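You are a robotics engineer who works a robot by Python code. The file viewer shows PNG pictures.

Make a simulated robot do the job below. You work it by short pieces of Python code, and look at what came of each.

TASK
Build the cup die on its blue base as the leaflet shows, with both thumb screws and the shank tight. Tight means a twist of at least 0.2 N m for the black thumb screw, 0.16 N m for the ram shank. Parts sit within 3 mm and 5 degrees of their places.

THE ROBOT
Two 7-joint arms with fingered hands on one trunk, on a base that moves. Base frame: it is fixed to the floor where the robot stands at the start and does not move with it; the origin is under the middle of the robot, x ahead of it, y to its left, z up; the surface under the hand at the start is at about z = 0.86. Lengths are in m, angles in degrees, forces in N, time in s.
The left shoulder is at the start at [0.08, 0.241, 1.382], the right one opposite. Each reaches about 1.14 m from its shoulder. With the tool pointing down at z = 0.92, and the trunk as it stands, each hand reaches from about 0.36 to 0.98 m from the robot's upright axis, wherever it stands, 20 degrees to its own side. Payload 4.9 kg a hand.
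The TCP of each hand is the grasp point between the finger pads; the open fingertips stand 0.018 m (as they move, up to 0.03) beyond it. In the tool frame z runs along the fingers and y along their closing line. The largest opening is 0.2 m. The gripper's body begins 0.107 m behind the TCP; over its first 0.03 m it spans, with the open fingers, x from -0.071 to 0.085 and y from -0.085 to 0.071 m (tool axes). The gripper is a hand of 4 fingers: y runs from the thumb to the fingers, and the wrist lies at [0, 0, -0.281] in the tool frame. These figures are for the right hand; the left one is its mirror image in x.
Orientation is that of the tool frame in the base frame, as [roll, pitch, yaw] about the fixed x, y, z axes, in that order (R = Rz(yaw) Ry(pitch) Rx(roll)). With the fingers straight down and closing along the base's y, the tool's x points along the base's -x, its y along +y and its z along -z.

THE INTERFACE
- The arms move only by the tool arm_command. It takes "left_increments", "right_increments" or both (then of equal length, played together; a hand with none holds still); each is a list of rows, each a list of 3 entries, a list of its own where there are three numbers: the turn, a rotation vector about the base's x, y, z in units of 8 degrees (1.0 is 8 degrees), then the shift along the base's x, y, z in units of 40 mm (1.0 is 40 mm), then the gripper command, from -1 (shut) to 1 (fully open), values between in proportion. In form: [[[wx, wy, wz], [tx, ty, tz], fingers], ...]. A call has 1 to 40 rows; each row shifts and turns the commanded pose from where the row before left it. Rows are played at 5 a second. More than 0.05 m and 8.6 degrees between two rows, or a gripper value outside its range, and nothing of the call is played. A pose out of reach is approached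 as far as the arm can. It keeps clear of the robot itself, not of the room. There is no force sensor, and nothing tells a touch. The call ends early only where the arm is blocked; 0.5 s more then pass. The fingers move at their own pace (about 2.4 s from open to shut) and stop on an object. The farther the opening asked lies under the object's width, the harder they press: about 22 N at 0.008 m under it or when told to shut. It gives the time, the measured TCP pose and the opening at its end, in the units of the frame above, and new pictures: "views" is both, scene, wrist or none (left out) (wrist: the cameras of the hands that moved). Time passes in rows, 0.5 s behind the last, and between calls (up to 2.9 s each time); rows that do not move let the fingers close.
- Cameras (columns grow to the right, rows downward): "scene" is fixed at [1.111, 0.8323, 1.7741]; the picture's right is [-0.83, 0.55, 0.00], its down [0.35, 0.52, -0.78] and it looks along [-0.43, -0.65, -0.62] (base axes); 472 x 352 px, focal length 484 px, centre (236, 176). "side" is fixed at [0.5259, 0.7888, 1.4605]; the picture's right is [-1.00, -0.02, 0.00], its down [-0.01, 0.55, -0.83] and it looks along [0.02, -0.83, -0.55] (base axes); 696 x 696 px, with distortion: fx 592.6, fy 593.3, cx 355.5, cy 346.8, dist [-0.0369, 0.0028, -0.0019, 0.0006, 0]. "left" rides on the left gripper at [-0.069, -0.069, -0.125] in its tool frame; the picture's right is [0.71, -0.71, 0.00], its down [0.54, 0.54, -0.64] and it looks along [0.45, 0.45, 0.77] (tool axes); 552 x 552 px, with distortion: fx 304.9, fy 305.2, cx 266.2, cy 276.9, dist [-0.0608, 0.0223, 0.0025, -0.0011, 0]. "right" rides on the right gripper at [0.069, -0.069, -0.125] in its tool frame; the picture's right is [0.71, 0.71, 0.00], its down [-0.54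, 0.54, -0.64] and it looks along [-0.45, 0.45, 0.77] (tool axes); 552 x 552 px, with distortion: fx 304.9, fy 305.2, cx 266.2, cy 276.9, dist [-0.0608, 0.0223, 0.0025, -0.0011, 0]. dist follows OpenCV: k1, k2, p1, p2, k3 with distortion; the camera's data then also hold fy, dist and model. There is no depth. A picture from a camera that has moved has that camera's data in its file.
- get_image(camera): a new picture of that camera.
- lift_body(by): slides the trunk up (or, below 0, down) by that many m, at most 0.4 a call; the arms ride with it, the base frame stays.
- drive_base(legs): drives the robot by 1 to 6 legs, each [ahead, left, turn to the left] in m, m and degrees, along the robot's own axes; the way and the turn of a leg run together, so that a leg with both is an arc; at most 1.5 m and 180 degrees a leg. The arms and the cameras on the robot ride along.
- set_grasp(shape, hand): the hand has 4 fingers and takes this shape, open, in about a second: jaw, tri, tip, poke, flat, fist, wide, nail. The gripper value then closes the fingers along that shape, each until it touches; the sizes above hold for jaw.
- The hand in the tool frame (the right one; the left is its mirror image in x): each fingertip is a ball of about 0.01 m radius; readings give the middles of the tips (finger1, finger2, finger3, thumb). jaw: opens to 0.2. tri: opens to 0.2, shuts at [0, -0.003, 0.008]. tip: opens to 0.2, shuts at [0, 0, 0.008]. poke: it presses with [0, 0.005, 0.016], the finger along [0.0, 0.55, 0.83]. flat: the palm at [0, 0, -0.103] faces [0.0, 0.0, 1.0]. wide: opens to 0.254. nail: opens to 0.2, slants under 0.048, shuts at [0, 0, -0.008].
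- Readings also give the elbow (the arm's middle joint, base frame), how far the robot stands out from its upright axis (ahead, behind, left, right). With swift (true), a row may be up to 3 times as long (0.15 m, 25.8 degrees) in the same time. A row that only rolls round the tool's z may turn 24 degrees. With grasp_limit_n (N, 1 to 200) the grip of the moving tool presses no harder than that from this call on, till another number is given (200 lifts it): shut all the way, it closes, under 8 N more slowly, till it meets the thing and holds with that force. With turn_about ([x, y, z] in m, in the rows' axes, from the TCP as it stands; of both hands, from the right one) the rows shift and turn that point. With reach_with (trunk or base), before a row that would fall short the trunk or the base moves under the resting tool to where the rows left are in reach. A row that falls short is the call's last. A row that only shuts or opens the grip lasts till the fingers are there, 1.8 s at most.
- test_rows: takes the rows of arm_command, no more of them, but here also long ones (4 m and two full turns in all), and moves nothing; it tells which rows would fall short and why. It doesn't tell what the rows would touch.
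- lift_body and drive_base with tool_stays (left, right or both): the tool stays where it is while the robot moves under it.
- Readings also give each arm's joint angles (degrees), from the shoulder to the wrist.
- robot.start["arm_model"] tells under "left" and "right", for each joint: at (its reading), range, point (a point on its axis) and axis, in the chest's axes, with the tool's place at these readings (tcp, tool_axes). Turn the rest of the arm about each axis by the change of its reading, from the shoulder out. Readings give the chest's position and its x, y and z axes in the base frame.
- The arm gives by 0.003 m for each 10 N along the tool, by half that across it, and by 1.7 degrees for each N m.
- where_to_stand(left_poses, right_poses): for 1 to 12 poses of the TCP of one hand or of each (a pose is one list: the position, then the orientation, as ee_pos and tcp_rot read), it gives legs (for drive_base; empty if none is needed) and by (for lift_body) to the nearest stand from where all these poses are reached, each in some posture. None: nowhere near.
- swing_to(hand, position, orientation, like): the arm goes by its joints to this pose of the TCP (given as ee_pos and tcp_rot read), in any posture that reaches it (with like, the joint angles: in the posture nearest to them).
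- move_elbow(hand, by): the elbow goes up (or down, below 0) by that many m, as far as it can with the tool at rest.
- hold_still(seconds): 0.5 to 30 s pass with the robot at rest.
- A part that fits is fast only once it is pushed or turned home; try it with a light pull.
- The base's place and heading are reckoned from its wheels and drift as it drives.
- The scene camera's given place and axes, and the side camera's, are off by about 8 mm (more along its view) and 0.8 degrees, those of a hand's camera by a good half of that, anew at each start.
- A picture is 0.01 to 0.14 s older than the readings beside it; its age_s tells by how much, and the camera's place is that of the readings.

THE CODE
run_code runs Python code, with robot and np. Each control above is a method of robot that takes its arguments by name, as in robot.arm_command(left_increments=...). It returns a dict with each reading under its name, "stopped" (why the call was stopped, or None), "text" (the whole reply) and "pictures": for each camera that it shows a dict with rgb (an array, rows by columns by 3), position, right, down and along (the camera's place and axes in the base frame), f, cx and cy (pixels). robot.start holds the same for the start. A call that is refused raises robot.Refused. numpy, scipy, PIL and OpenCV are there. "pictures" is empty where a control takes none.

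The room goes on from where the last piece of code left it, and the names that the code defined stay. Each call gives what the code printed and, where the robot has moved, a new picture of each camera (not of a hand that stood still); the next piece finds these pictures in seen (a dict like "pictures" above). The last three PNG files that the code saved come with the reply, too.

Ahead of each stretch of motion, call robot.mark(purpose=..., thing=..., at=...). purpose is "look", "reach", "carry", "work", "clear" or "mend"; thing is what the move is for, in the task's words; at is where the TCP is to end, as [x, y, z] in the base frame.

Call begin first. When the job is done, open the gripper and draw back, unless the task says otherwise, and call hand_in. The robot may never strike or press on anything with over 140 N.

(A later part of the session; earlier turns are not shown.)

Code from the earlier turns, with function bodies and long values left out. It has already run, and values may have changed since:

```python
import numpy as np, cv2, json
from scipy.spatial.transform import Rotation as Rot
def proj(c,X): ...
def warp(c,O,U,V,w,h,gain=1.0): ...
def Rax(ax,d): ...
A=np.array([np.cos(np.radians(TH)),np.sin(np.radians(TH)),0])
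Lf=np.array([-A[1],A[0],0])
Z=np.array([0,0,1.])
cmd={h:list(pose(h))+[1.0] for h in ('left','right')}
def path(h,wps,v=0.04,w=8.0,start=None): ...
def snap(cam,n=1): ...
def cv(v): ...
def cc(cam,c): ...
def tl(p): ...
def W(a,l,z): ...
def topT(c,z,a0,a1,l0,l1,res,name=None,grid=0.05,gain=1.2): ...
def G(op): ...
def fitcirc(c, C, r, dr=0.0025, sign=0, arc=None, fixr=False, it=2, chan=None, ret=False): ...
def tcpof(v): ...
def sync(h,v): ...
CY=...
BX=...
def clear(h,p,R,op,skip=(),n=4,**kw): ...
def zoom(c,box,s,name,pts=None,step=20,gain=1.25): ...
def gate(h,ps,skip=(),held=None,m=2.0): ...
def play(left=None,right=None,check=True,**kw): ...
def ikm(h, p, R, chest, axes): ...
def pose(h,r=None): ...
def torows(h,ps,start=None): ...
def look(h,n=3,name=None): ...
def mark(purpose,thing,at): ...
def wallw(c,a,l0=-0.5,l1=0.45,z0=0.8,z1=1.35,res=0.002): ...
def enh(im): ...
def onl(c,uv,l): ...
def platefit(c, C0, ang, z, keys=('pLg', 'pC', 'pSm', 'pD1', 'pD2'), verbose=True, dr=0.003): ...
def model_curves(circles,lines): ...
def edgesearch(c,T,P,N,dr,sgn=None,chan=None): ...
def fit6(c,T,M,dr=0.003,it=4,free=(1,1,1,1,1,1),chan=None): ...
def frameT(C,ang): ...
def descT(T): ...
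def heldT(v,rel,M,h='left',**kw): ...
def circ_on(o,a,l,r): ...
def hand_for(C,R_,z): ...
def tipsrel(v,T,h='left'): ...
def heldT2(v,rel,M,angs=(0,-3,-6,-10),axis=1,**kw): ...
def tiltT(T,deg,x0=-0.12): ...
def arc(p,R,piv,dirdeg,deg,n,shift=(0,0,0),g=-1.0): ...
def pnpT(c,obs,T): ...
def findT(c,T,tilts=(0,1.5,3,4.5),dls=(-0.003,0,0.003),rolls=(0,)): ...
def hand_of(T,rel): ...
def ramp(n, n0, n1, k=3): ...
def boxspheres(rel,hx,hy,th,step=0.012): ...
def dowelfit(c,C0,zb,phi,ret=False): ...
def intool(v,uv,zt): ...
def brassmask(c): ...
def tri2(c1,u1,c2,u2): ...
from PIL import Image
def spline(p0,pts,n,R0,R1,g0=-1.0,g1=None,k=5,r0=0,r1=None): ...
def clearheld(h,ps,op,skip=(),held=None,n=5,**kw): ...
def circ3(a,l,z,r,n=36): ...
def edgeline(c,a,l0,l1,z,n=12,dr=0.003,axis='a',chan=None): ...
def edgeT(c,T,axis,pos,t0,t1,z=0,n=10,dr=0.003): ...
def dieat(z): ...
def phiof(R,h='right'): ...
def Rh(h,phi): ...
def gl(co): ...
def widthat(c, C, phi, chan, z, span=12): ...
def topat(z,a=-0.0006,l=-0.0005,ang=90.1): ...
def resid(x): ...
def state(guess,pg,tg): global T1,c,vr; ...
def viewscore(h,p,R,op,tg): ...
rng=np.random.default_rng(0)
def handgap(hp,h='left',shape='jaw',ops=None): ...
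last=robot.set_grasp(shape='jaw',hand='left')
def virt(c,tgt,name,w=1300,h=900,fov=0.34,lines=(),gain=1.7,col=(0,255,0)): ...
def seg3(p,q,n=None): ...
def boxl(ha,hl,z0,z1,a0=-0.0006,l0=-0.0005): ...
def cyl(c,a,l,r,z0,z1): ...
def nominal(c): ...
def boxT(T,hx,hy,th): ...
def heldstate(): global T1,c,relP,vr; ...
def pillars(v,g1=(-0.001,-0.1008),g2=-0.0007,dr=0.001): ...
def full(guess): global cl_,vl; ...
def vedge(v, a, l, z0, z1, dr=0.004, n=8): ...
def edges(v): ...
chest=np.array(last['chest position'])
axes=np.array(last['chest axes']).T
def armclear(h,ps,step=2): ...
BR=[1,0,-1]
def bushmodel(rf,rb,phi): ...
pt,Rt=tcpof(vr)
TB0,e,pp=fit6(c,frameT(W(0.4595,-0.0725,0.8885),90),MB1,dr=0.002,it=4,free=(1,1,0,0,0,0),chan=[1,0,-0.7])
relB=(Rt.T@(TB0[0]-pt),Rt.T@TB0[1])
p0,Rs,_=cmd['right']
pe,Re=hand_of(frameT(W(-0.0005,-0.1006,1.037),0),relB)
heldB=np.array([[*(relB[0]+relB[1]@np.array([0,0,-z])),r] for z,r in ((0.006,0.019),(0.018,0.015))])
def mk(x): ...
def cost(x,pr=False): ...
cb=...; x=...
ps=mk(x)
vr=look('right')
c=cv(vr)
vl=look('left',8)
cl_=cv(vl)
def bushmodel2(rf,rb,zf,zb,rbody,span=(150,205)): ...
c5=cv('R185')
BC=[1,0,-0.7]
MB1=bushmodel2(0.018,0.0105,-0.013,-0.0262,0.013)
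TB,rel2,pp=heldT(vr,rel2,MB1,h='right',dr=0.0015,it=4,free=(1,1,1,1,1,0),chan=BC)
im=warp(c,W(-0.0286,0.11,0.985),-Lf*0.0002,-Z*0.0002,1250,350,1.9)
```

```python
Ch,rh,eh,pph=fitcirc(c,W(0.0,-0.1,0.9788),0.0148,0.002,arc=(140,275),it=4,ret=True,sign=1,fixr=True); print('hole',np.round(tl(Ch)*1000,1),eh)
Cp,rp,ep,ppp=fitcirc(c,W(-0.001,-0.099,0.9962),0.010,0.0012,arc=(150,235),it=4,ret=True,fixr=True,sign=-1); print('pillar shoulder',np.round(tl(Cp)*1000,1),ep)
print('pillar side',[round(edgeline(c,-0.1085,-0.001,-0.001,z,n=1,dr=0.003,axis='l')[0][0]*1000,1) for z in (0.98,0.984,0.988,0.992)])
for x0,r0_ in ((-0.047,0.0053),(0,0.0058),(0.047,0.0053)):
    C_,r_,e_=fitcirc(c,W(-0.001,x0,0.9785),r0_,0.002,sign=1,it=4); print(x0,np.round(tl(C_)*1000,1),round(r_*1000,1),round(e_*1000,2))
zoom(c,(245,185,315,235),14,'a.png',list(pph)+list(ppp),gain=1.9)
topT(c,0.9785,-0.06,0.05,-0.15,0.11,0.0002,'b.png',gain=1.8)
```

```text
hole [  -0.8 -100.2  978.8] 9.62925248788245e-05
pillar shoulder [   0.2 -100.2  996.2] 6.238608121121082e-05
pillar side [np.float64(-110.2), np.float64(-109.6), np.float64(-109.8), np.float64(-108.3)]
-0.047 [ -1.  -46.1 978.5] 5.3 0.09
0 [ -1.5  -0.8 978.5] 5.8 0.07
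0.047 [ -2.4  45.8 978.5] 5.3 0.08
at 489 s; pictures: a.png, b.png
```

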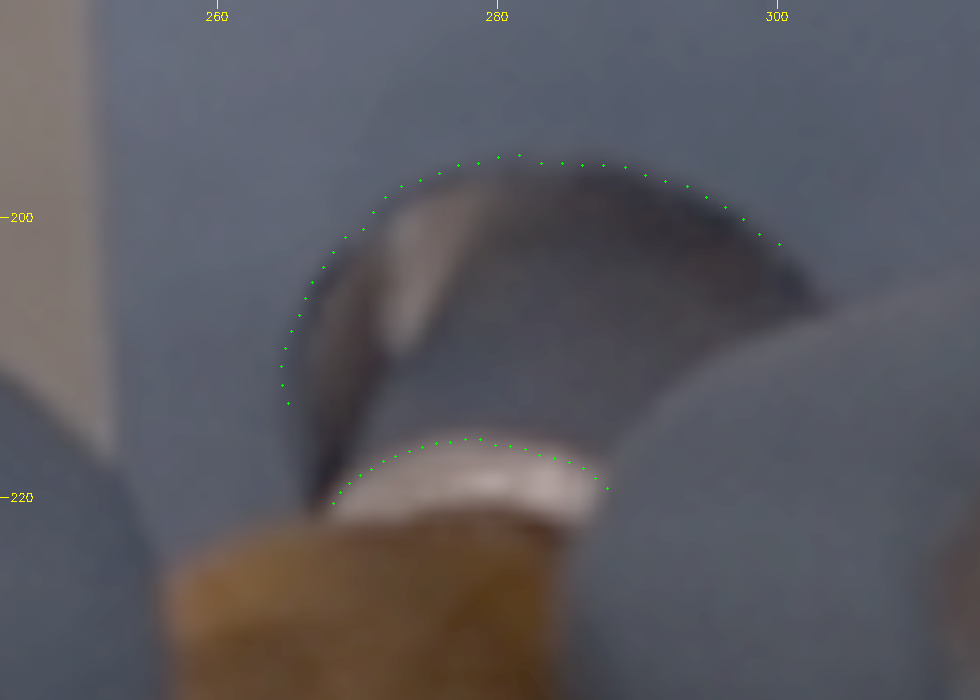

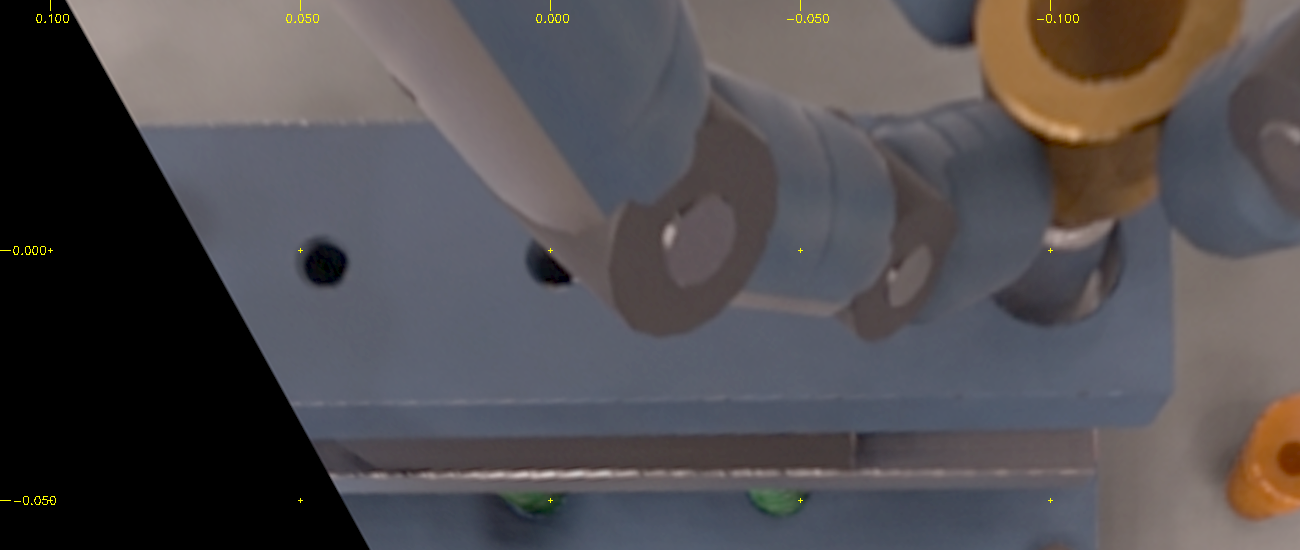

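```python
pt,Rt=tcpof(vr)
def uprightT(T,C):
    n=T[1][:,2]; ax=np.cross(n,Z); s=np.linalg.norm(ax); Rr=Rot.from_rotvec(ax/s*np.arcsin(s)).as_matrix() if s>1e-9 else np.eye(3); return (np.array(C),Rr@T[1])
TBa=(TB[0]+A*0.0005-Z*0.0007,TB[1]@Rot.from_rotvec(np.radians([-0.4,-0.4,0])).as_matrix()); print(descT(TBa))
relB=(Rt.T@(TBa[0]-pt),Rt.T@TBa[1])
sync('right',vr)
p1,R1=hand_of(uprightT(TBa,W(-0.0005,-0.1002,1.0275)),relB)
r=play(right=path('right',[dict(p=p1,R=R1,n=4)]))
vr=look('right'); c=cv(vr)
TB,rel2,pp=heldT(vr,relB,MB1,h='right',dr=0.0015,it=4,free=(1,1,1,1,1,0),chan=BC)
Ch,rh,eh,pph=fitcirc(c,W(0.0,-0.1,0.9788),0.0148,0.002,arc=(140,230),it=4,ret=True,sign=1,fixr=True); print('hole',np.round(tl(Ch)*1000,1),eh)
zoom(c,(215,175,325,305),7,'a.png',list(pp)+list(pph),gain=1.7)
vl=look('left',8); cl_=cv(vl)
def bushlines(c,T,rf=0.018,rb=0.013,h=0.0272):
    d=c['position']-T[0]; n=np.cross(T[1][:,2],d); n/=np.linalg.norm(n); L=[]
    for s in (1,-1):
        L.append([T[0]+s*n*rf-T[1][:,2]*z for z in np.linspace(0,0.013,6)]); L.append([T[0]+s*n*rb-T[1][:,2]*z for z in np.linspace(0.013,h,6)])
    L.append([T[0]-T[1][:,2]*h+T[1]@np.array([np.cos(t),np.sin(t),0])*rb for t in np.linspace(0,6.28,30)]); return L
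virt(cl_,W(0,-0.1,1.0),'b.png',w=900,h=900,fov=0.1,lines=bushlines(cl_,TB)+cyl(cl_,-0.0005,-0.1002,0.01,0.98,0.998))
sd=cc('side',snap('side',6)); virt(sd,W(0,-0.1,1.0),'c.png',w=700,h=700,fov=0.1)
```

```text
centre [-0.0017 -0.0969  1.0378] ang -0.24  slope along -2.75 across -7.85
t 490.8 stopped None
right pos [ 0.4032 -0.0651  1.029 ] err mm [ 0.7 -0.8  1.4] rot err [-0.   0.5  0. ] open 0.0321 q [43.0, 71.2, -120.4, 136.1, 53.6, -91.5, 58.3]
R188 err mm [-0.1 -0.8  0.9] rot [-0.03  0.43  0.02]
centre [ 0.0003 -0.1015  1.0272] ang -0.00  slope along 0.26 across -2.13 fit 0.25 in tool [-1.   2.8  1.2] moved [-0.9  0.3  1.3] [-1.92 -0.64  0.01]
hole [   0.2 -100.6  978.8] 9.214142003618862e-05
L189 err mm [-0.1 -0.2  0. ] rot [-0.22  0.09  0.12]
at 491 s; pictures: scene, right, side, a.png, b.png, c.png
```

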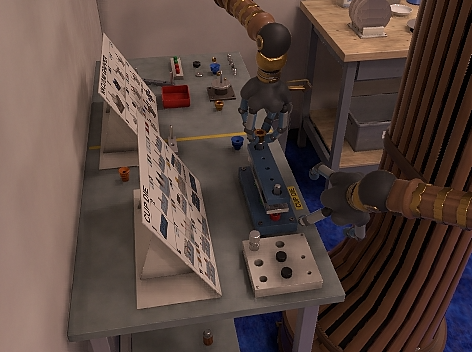

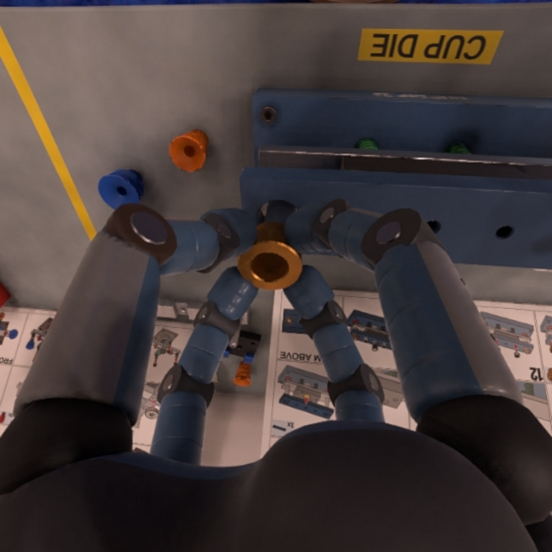

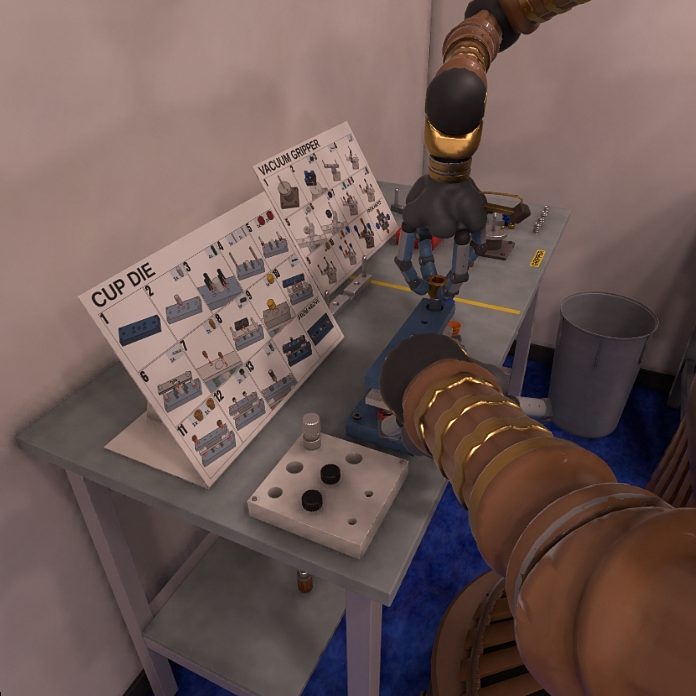

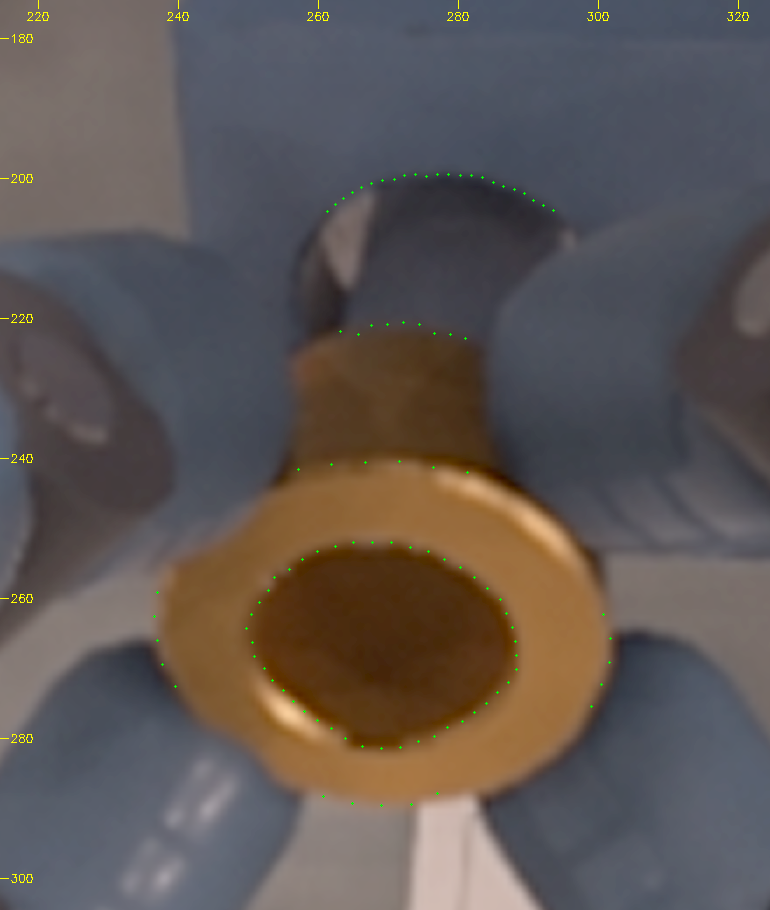

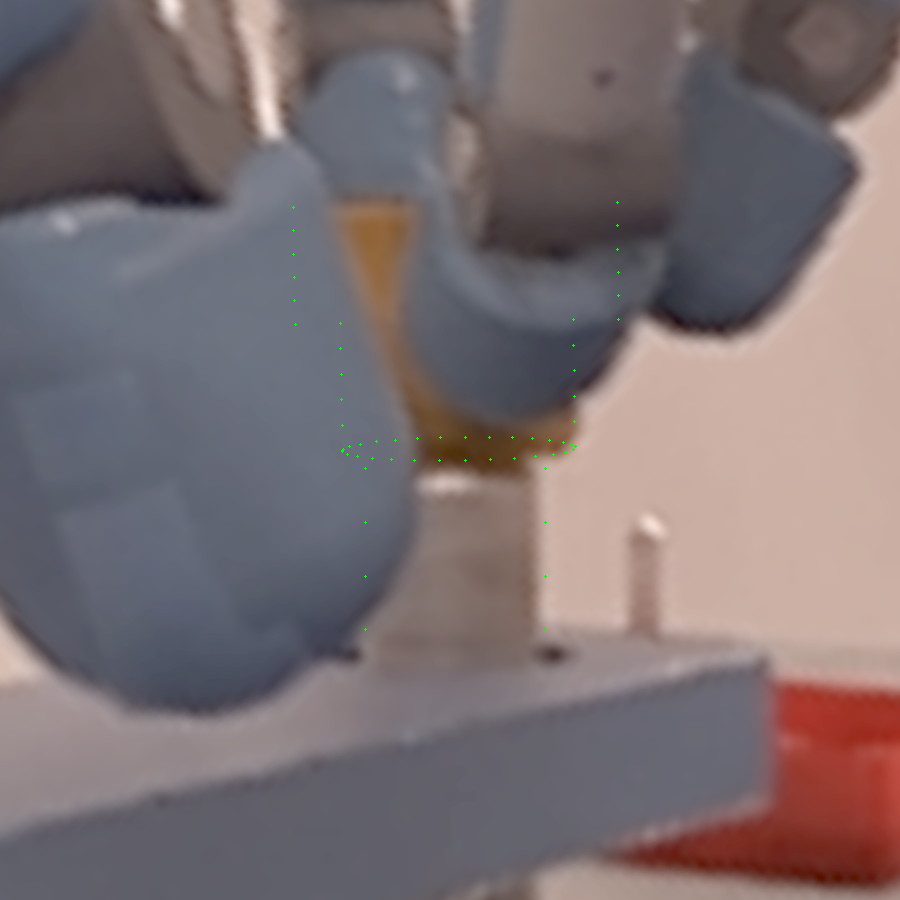

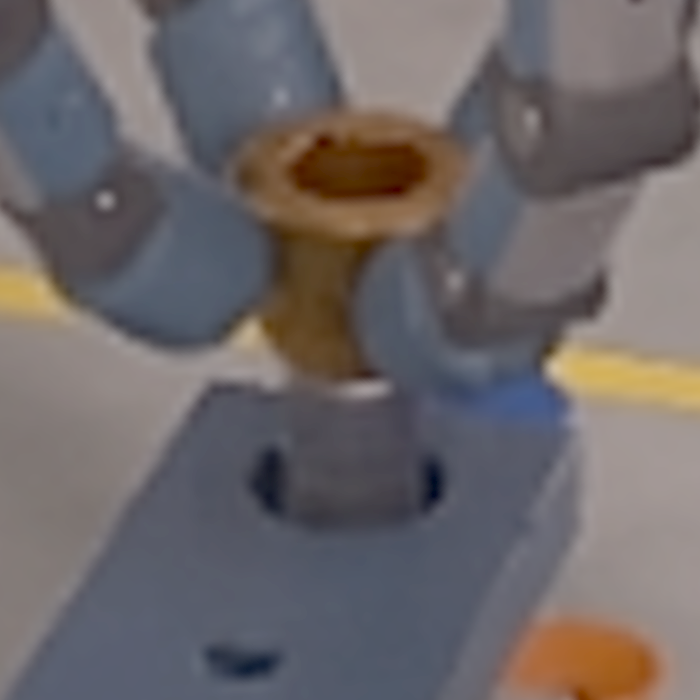

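```python
p,R,_=cmd['right']
R1=Rax(A,1.0)@R; print(descT((TB[0],Rax(A,1.0)@TB[1])))
p1=p+A*0.0007+Lf*0.0011
ps=path('right',[dict(p=p1,R=R1,n=2),dict(d=-Z*0.006,n=3),dict(d=-Z*0.012,n=3)])
r=play(right=ps)
def bushstate(rel,M,l0,rh=0.0148,rf=0.018,rbd=0.013,h=0.0272):
    global vr,c,TB,vl,cl_,rel2
    vr=look('right'); c=cv(vr); print(last['right_fingertips'])
    TB,rel2,pp=heldT(vr,rel,M,h='right',dr=0.0015,it=4,free=(1,1,1,1,1,0),chan=BC)
    zoom(c,(215,175,325,305),6,'a.png',list(pp),gain=1.7)
    sd=cc('side',snap('side',6)); virt(sd,W(0,l0,0.995),'c.png',w=600,h=600,fov=0.1)
bushstate(rel2,bushmodel(0.018,0.0105,0),-0.1)
vl=look('left',8); cl_=cv(vl); _=virt(cl_,W(0,-0.1,0.99),'b.png',w=700,h=700,fov=0.1)
```

```text
centre [ 0.0003 -0.1015  1.0272] ang -0.01  slope along 0.26 across -1.13
t 493.2 stopped None
right pos [ 0.4046 -0.066   1.0099] err mm [ 1.  -2.4  0.3] rot err [ 0.1  0.3 -0.1] open 0.0322 q [43.6, 70.5, -122.6, 134.6, 51.4, -88.8, 57.6]
R190 err mm [ 1.5 -1.7  0.5] rot [ 0.05  0.34 -0.07]
[[0.0241, 0.002, 0.0082], [0.0011, 0.0258, 0.0078], [-0.0246, 0.0018, 0.0077], [-0.0005, -0.0229, 0.0075]]
centre [ 0.003  -0.1012  1.0083] ang -0.11  slope along 0.49 across -0.09 fit 0.24 in tool [-1.1  3.2  1.8] moved [-0.1  0.4  0.5] [ 0.93 -0.19  0.  ]
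L191 err mm [-0.2 -0.3  0. ] rot [-0.23  0.09  0.12]
at 493 s; pictures: scene, right, side, a.png, c.png, b.png
```

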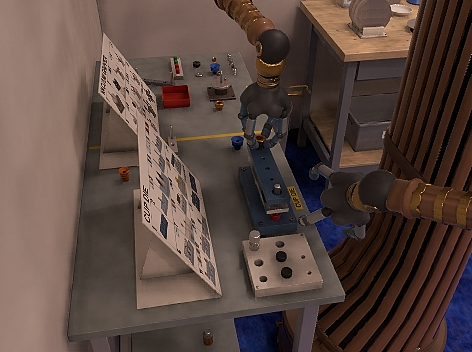

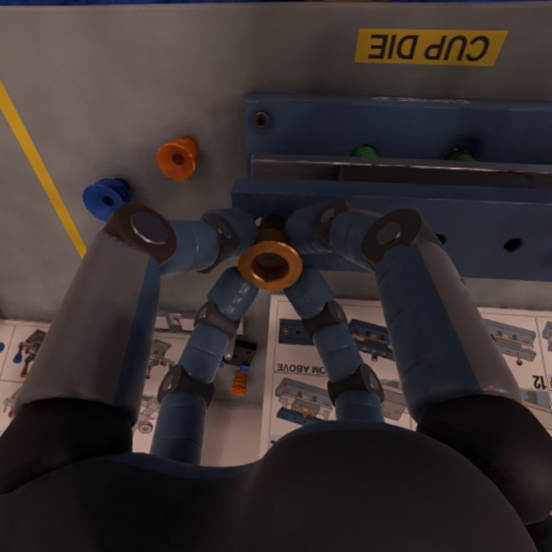

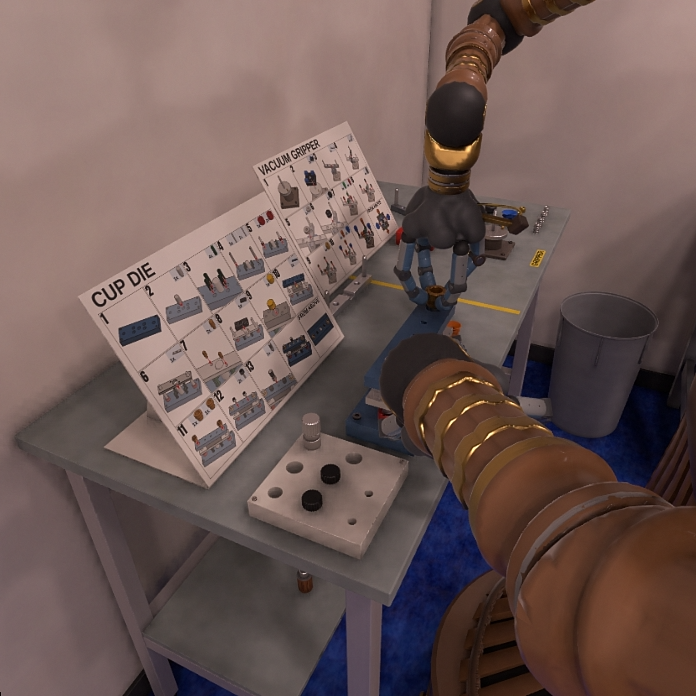

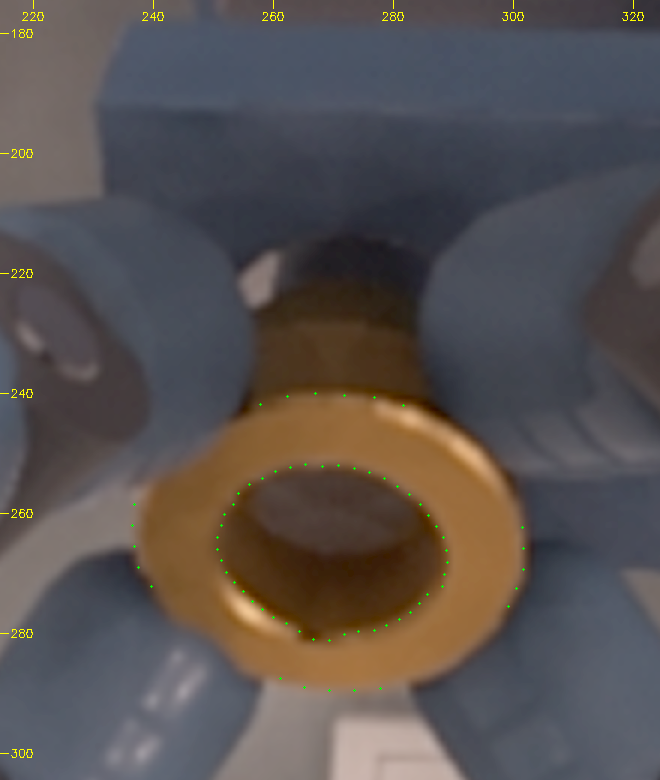

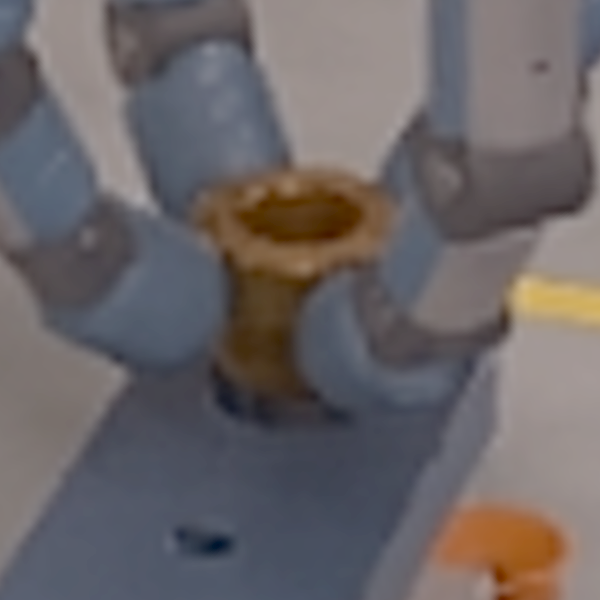

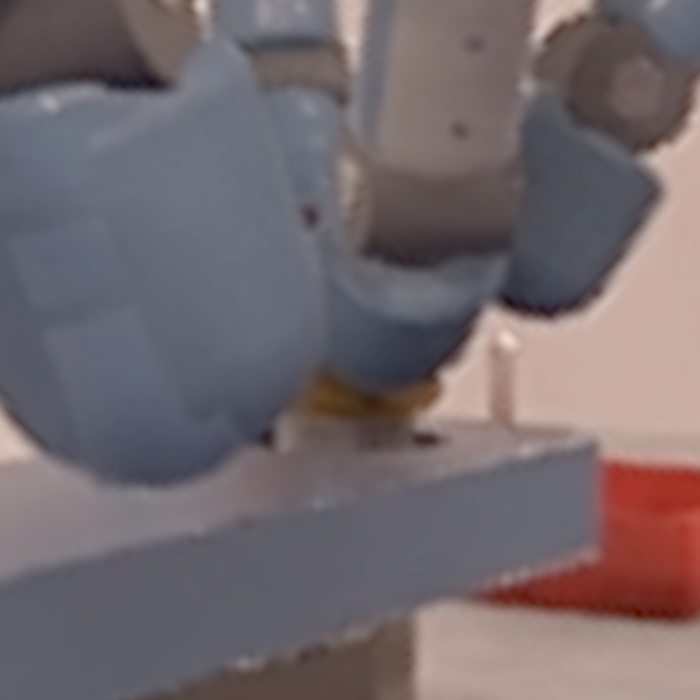

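```python
p,R,_=cmd['right']
ps=path('right',[dict(p=p-A*0.0008+Lf*0.0004-Z*0.002,n=1),dict(d=-Z*0.0088,n=4)])
r=play(right=ps)
bushstate(rel2,bushmodel(0.018,0.0105,0),-0.1)
vl=look('left',8); cl_=cv(vl); _=virt(cl_,W(0,-0.1,0.99),'b.png',w=700,h=700,fov=0.1); edges(vl)
```

```text
t 494.9 stopped None
right pos [ 0.4033 -0.0649  0.9991] err mm [ 0.3 -2.   0.3] rot err [ 0.1  0.3 -0.1] open 0.0324 q [43.7, 69.9, -123.7, 133.7, 50.2, -88.2, 57.4]
R192 err mm [ 0.1 -1.3  0.3] rot [ 0.1   0.35 -0.08]
[[0.0246, 0.0031, 0.0081], [0.0001, 0.0263, 0.0078], [-0.0246, 0.0018, 0.0077], [-0.0005, -0.0229, 0.0075]]
centre [-0.0019 -0.1     1.0005] ang -0.11  slope along 0.06 across 0.63 fit 0.22 in tool [ 0.7  1.5 -1.6] moved [ 1.8 -1.7 -3.4] [ 0.68  0.4  -0.  ]
L193 err mm [-0.2 -0.2  0. ] rot [-0.23  0.09  0.12]
L193 {'base far': -0.15, 'plate near': 1.31, 'plate back': 0.34, 'plate far': -1.3, 'die back': 0.73, 'die far': -0.31, 'strip near': 1.57, 'strip far': -1.31, 'thin R': 0.43}
at 495 s; pictures: scene, right, side, a.png, c.png, b.png
```

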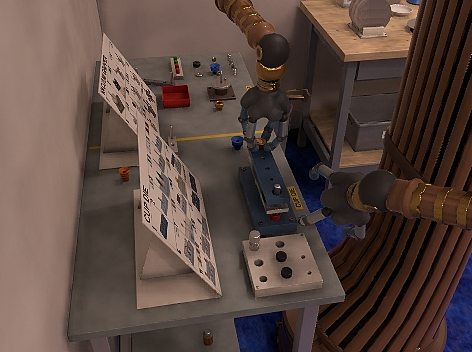

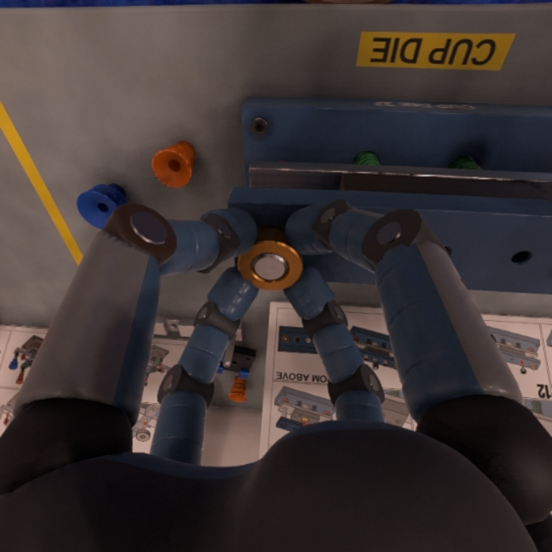

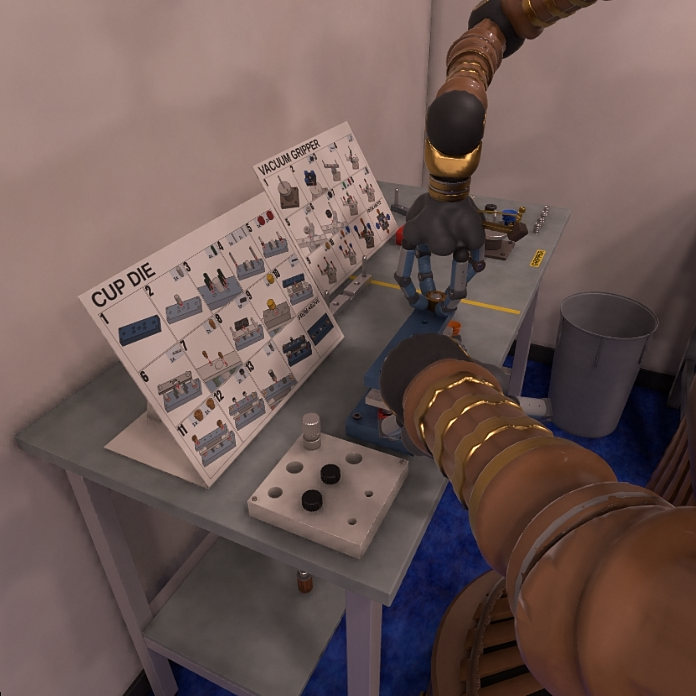

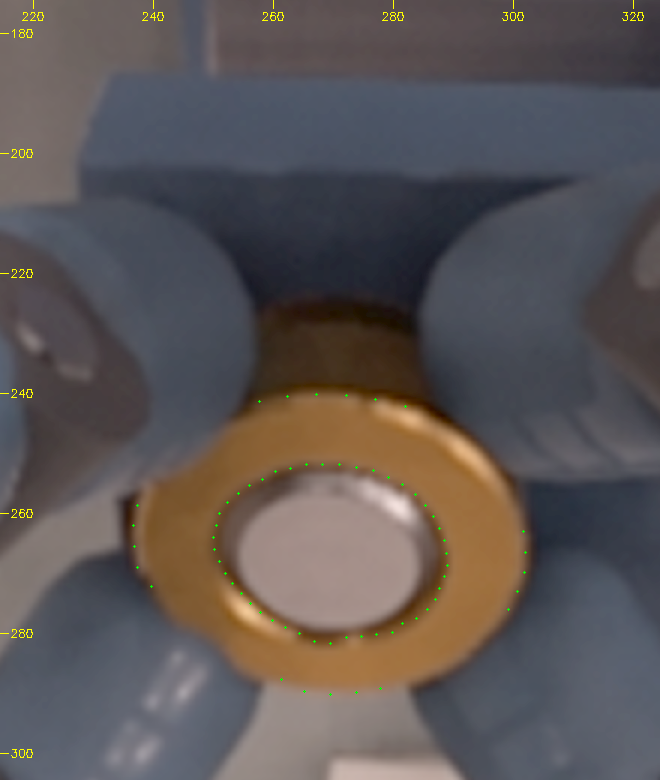

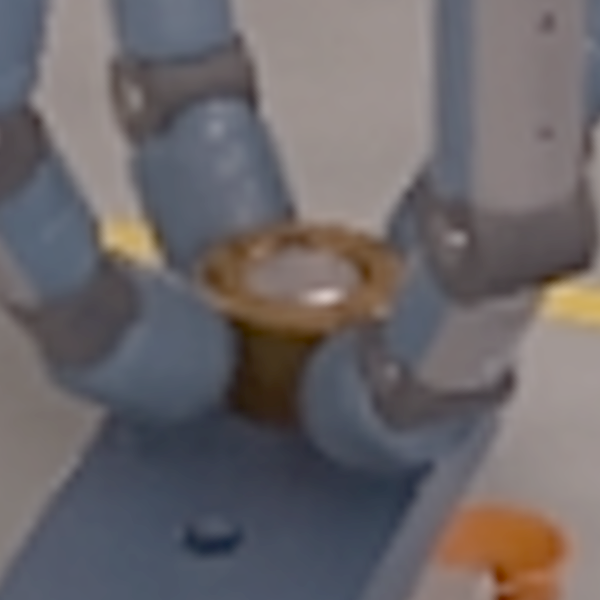

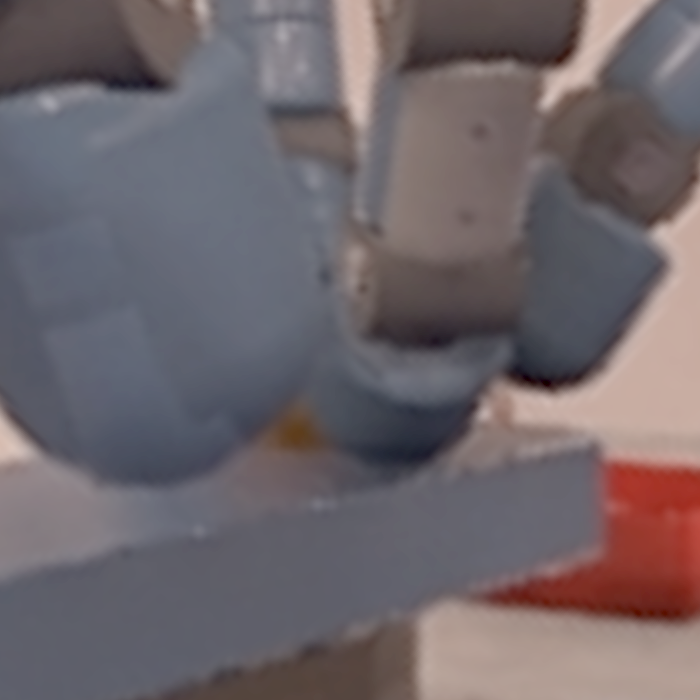

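```python
p,R,_=cmd['right']
mark('clear','large brass bush',p+Z*0.012)
ps=[(p,R,G(0.048))]+path('right',[dict(d=Z*0.012,g=G(0.052),n=2)],start=(p,R,G(0.048)))
r=play(right=ps)
vr=look('right'); c=cv(vr)
zoom(c,(195,165,345,315),5,'a.png',None,gain=1.7)
vl=look('left',8); cl_=cv(vl); edges(vl)
_=virt(cl_,W(0,-0.1,0.99),'b.png',w=800,h=700,fov=0.1,lines=[circ3(0,-0.1005,z,0.018,40) for z in (0.9788,0.9918)])
sd=cc('side',snap('side',6)); _=virt(sd,W(0,-0.1,0.995),'c.png',w=600,h=600,fov=0.1)
```

```text
t 497.2 stopped None
right pos [ 0.4029 -0.0644  1.0095] err mm [-0.1 -1.5 -1.3] rot err [ 0.1  0.3 -0.1] open 0.0507 q [43.7, 70.4, -122.6, 134.7, 51.3, -89.0, 57.6]
R194 err mm [ 0.3 -1.1 -1.4] rot [ 0.11  0.34 -0.08]
L195 err mm [-0.1 -0.2  0. ] rot [-0.22  0.09  0.12]
L195 {'base far': -0.12, 'plate near': 1.32, 'plate back': 0.33, 'plate far': -1.26, 'die back': 0.89, 'die far': -0.34, 'strip near': 1.63, 'strip far': -1.35, 'thin R': 0.44}
at 497 s; pictures: scene, right, side, a.png, b.png, c.png
```

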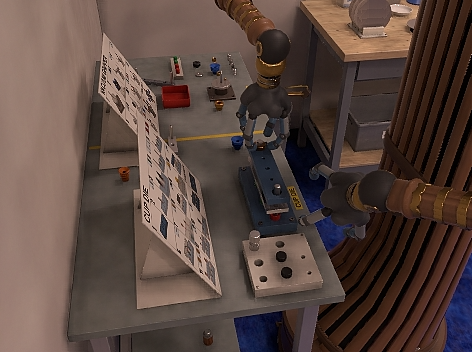

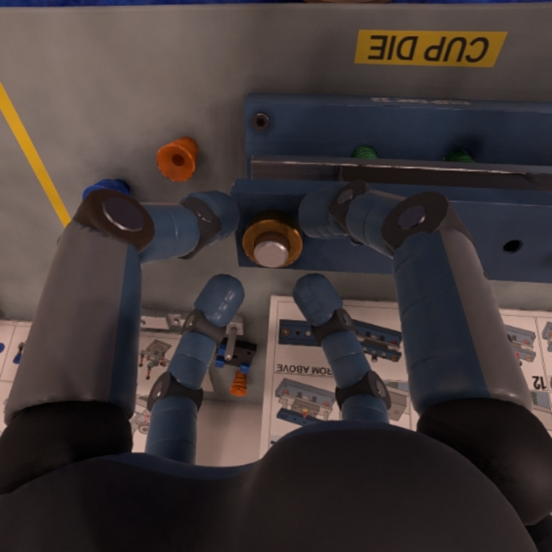

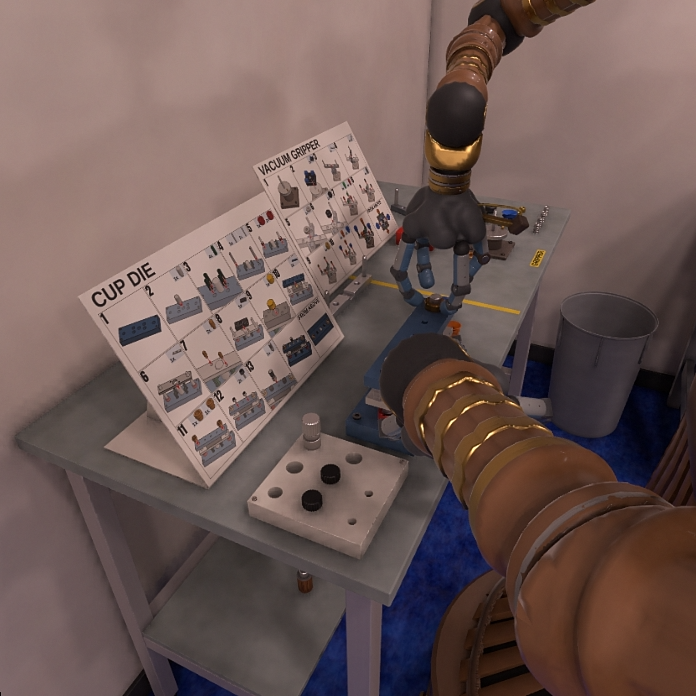

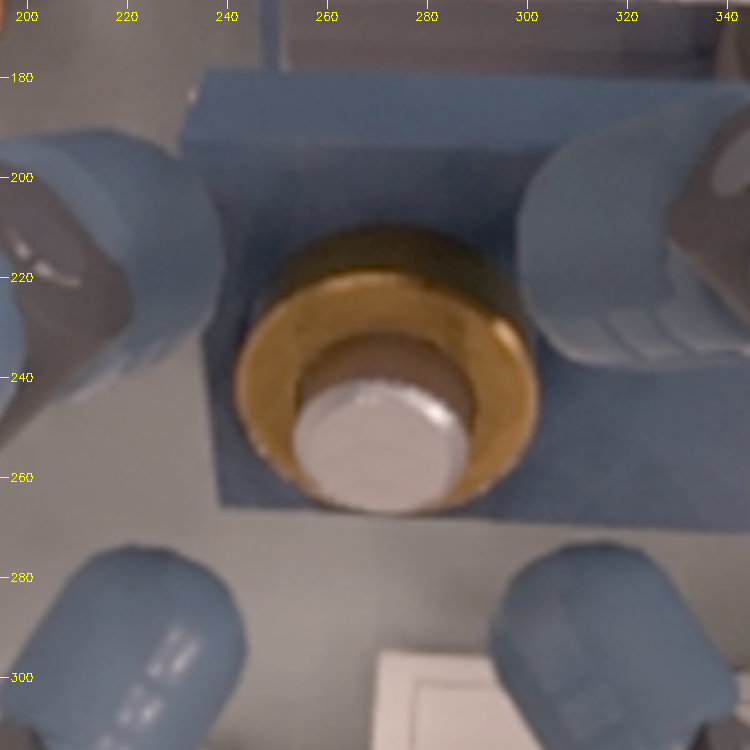

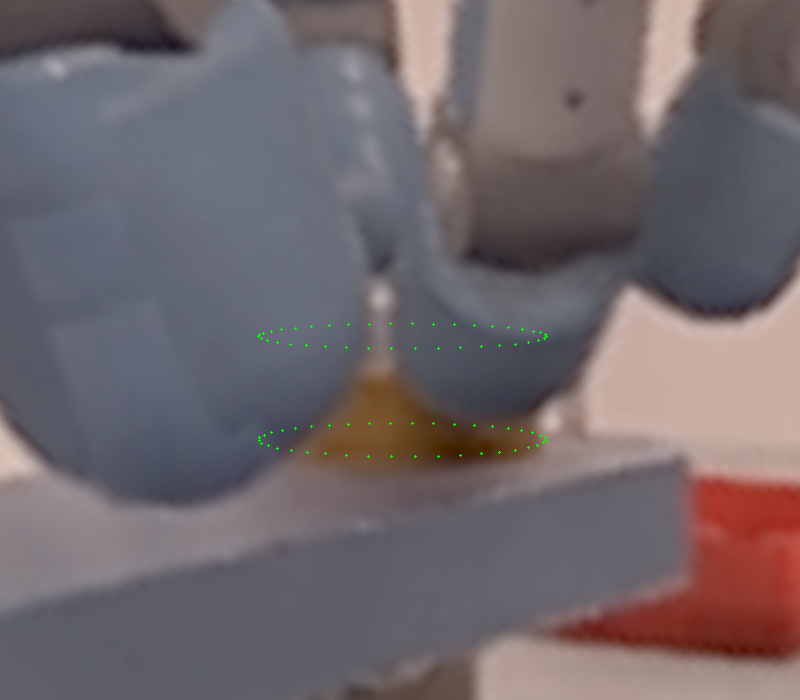

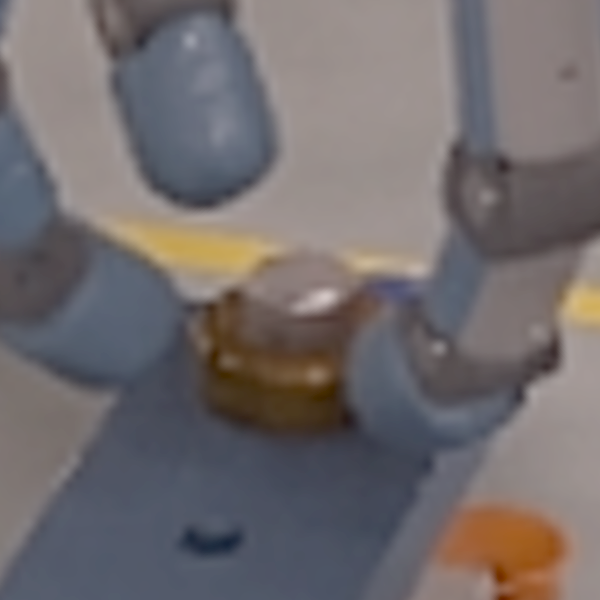

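```python
CY['B1s']=(0.0,-0.1005,0.018,0.9785,0.989); BX['topp']=(-0.0006,-0.0005,0.0285,0.125,0.8,0.9587,0.9788); CY['pR']=(0.0,-0.1005,0.01,0.8613,0.998); CY['pL']=(-0.0015,0.0995,0.008,0.8613,0.998)
for phi in (-30,0,20,45,70,90):
    R=Rh('right',phi)
    print(phi,clear('right',W(0.054,-0.522,0.894),R,0.048,skip=('table','B2'),n=2),handgap([(W(0,0.099,z),R,G(0.05)) for z in (0.995,1.02,1.04)],h='right'),np.round(ikm('right',W(0.054,-0.522,0.894),R,chest,axes)[0]),np.round(ikm('right',W(0,0.099,1.04),R,chest,axes)[0]))
print([np.round(tl(pose('left')[0]+pose('left')[1]@np.array(x)),3) for x in last['left_fingertips']])
```

```text
-30 [(19.8, 'gr'), (20.9, 'grbase')] 10.9 [  90.   78. -130.  106.   63.  -57.   16.] [  18.   68. -107.  120.   63.  -87.   95.]
0 [(25.3, 'gr'), (28.8, 'grbase')] 18.7 [  90.   78. -130.  106.   63.  -57.  -14.] [  18.   68. -107.  120.   63.  -87.   65.]
20 [(12.9, 'gr'), (22.7, 'grbase')] -0.8 [  90.   78. -130.  106.   63.  -57.  -34.] [  18.   68. -107.  120.   63.  -87.   45.]
45 [(12.2, 'gr'), (20.0, 'grbase')] -2.2 [  90.   78. -130.  106.   63.  -57.  -59.] [  18.   68. -107.  120.   63.  -87.   20.]
70 [(22.7, 'grbase'), (27.6, 'gr')] 22.3 [  90.   78. -130.  106.   63.  -57.  -84.] [  18.   68. -107.  120.   63.  -87.   -5.]
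90 [(25.3, 'gr'), (28.8, 'grbase')] 18.7 [  90.   78. -130.  106.   63.  -57. -104.] [  18.   68. -107.  120.   63.  -87.  -25.]
[array([-0.202,  0.121,  0.979]), array([-0.099,  0.091,  1.009]), array([-0.056,  0.165,  0.936]), array([-0.161,  0.196,  0.907])]
at 497 s; pictures: none, as the robot has not moved
```

```python
R2b=Rh('right',0); p0,Rs,g0=cmd['right']
ph=W(0.054,-0.522,0.928)
ps=spline(p0,[W(0.001,-0.11,1.028),W(0.012,-0.18,1.035),W(0.04,-0.38,1.0),W(0.053,-0.505,0.955),ph],18,Rs,R2b,g0,G(0.048),k=4,r0=2)
gate('right',ps,skip=('B1s',))
mark('reach','small brass bush',W(0.054,-0.522,0.894))
r=play(right=ps)
vr=look('right'); c=cv(vr)
C,r_,e,pp=fitcirc(c,W(0.054,-0.522,0.8895),0.0157,0.004,it=4,ret=True,chan=BR,sign=-1,arc=(-95,95)); print(np.round(tl(C),4),r_,e)
C2,r2,e2,pp2=fitcirc(c,C,0.0085,0.002,it=4,ret=True,sign=1); print(np.round(tl(C2),4),r2,e2)
zoom(c,(205,165,325,275),7,'a.png',list(pp)+list(pp2),gain=1.6)
vl=look('left',8); cl_=cv(vl); _=virt(cl_,W(-0.01,0.0,0.94),'b.png',fov=0.27)
```

```text
clear [(12.6, 'topp'), (14.0, 'pR'), (23.8, 'B2'), (36.2, 'die'), (39.5, 'gr')]
t 501.8 stopped None
right pos [ 0.2801 -0.4704  0.929 ] err mm [ 0.6 -0.4  1. ] rot err [-0.2 -0.1  0.1] open 0.0476 q [85.6, 87.5, -134.4, 110.4, 68.0, -50.1, -8.3]
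R196 err mm [ 0.3 -0.5  0.7] rot [-0.17 -0.03  0.15]
[ 0.0533 -0.5209  0.8895] 0.01587675307299425 8.650608292157073e-05
[ 0.0533 -0.5208  0.8895] 0.008247752617977826 5.911661579401659e-05
L197 err mm [-0.9 -1.8  1.1] rot [-0.11 -0.04  0.11]
at 502 s; pictures: scene, right, side, a.png, b.png
```

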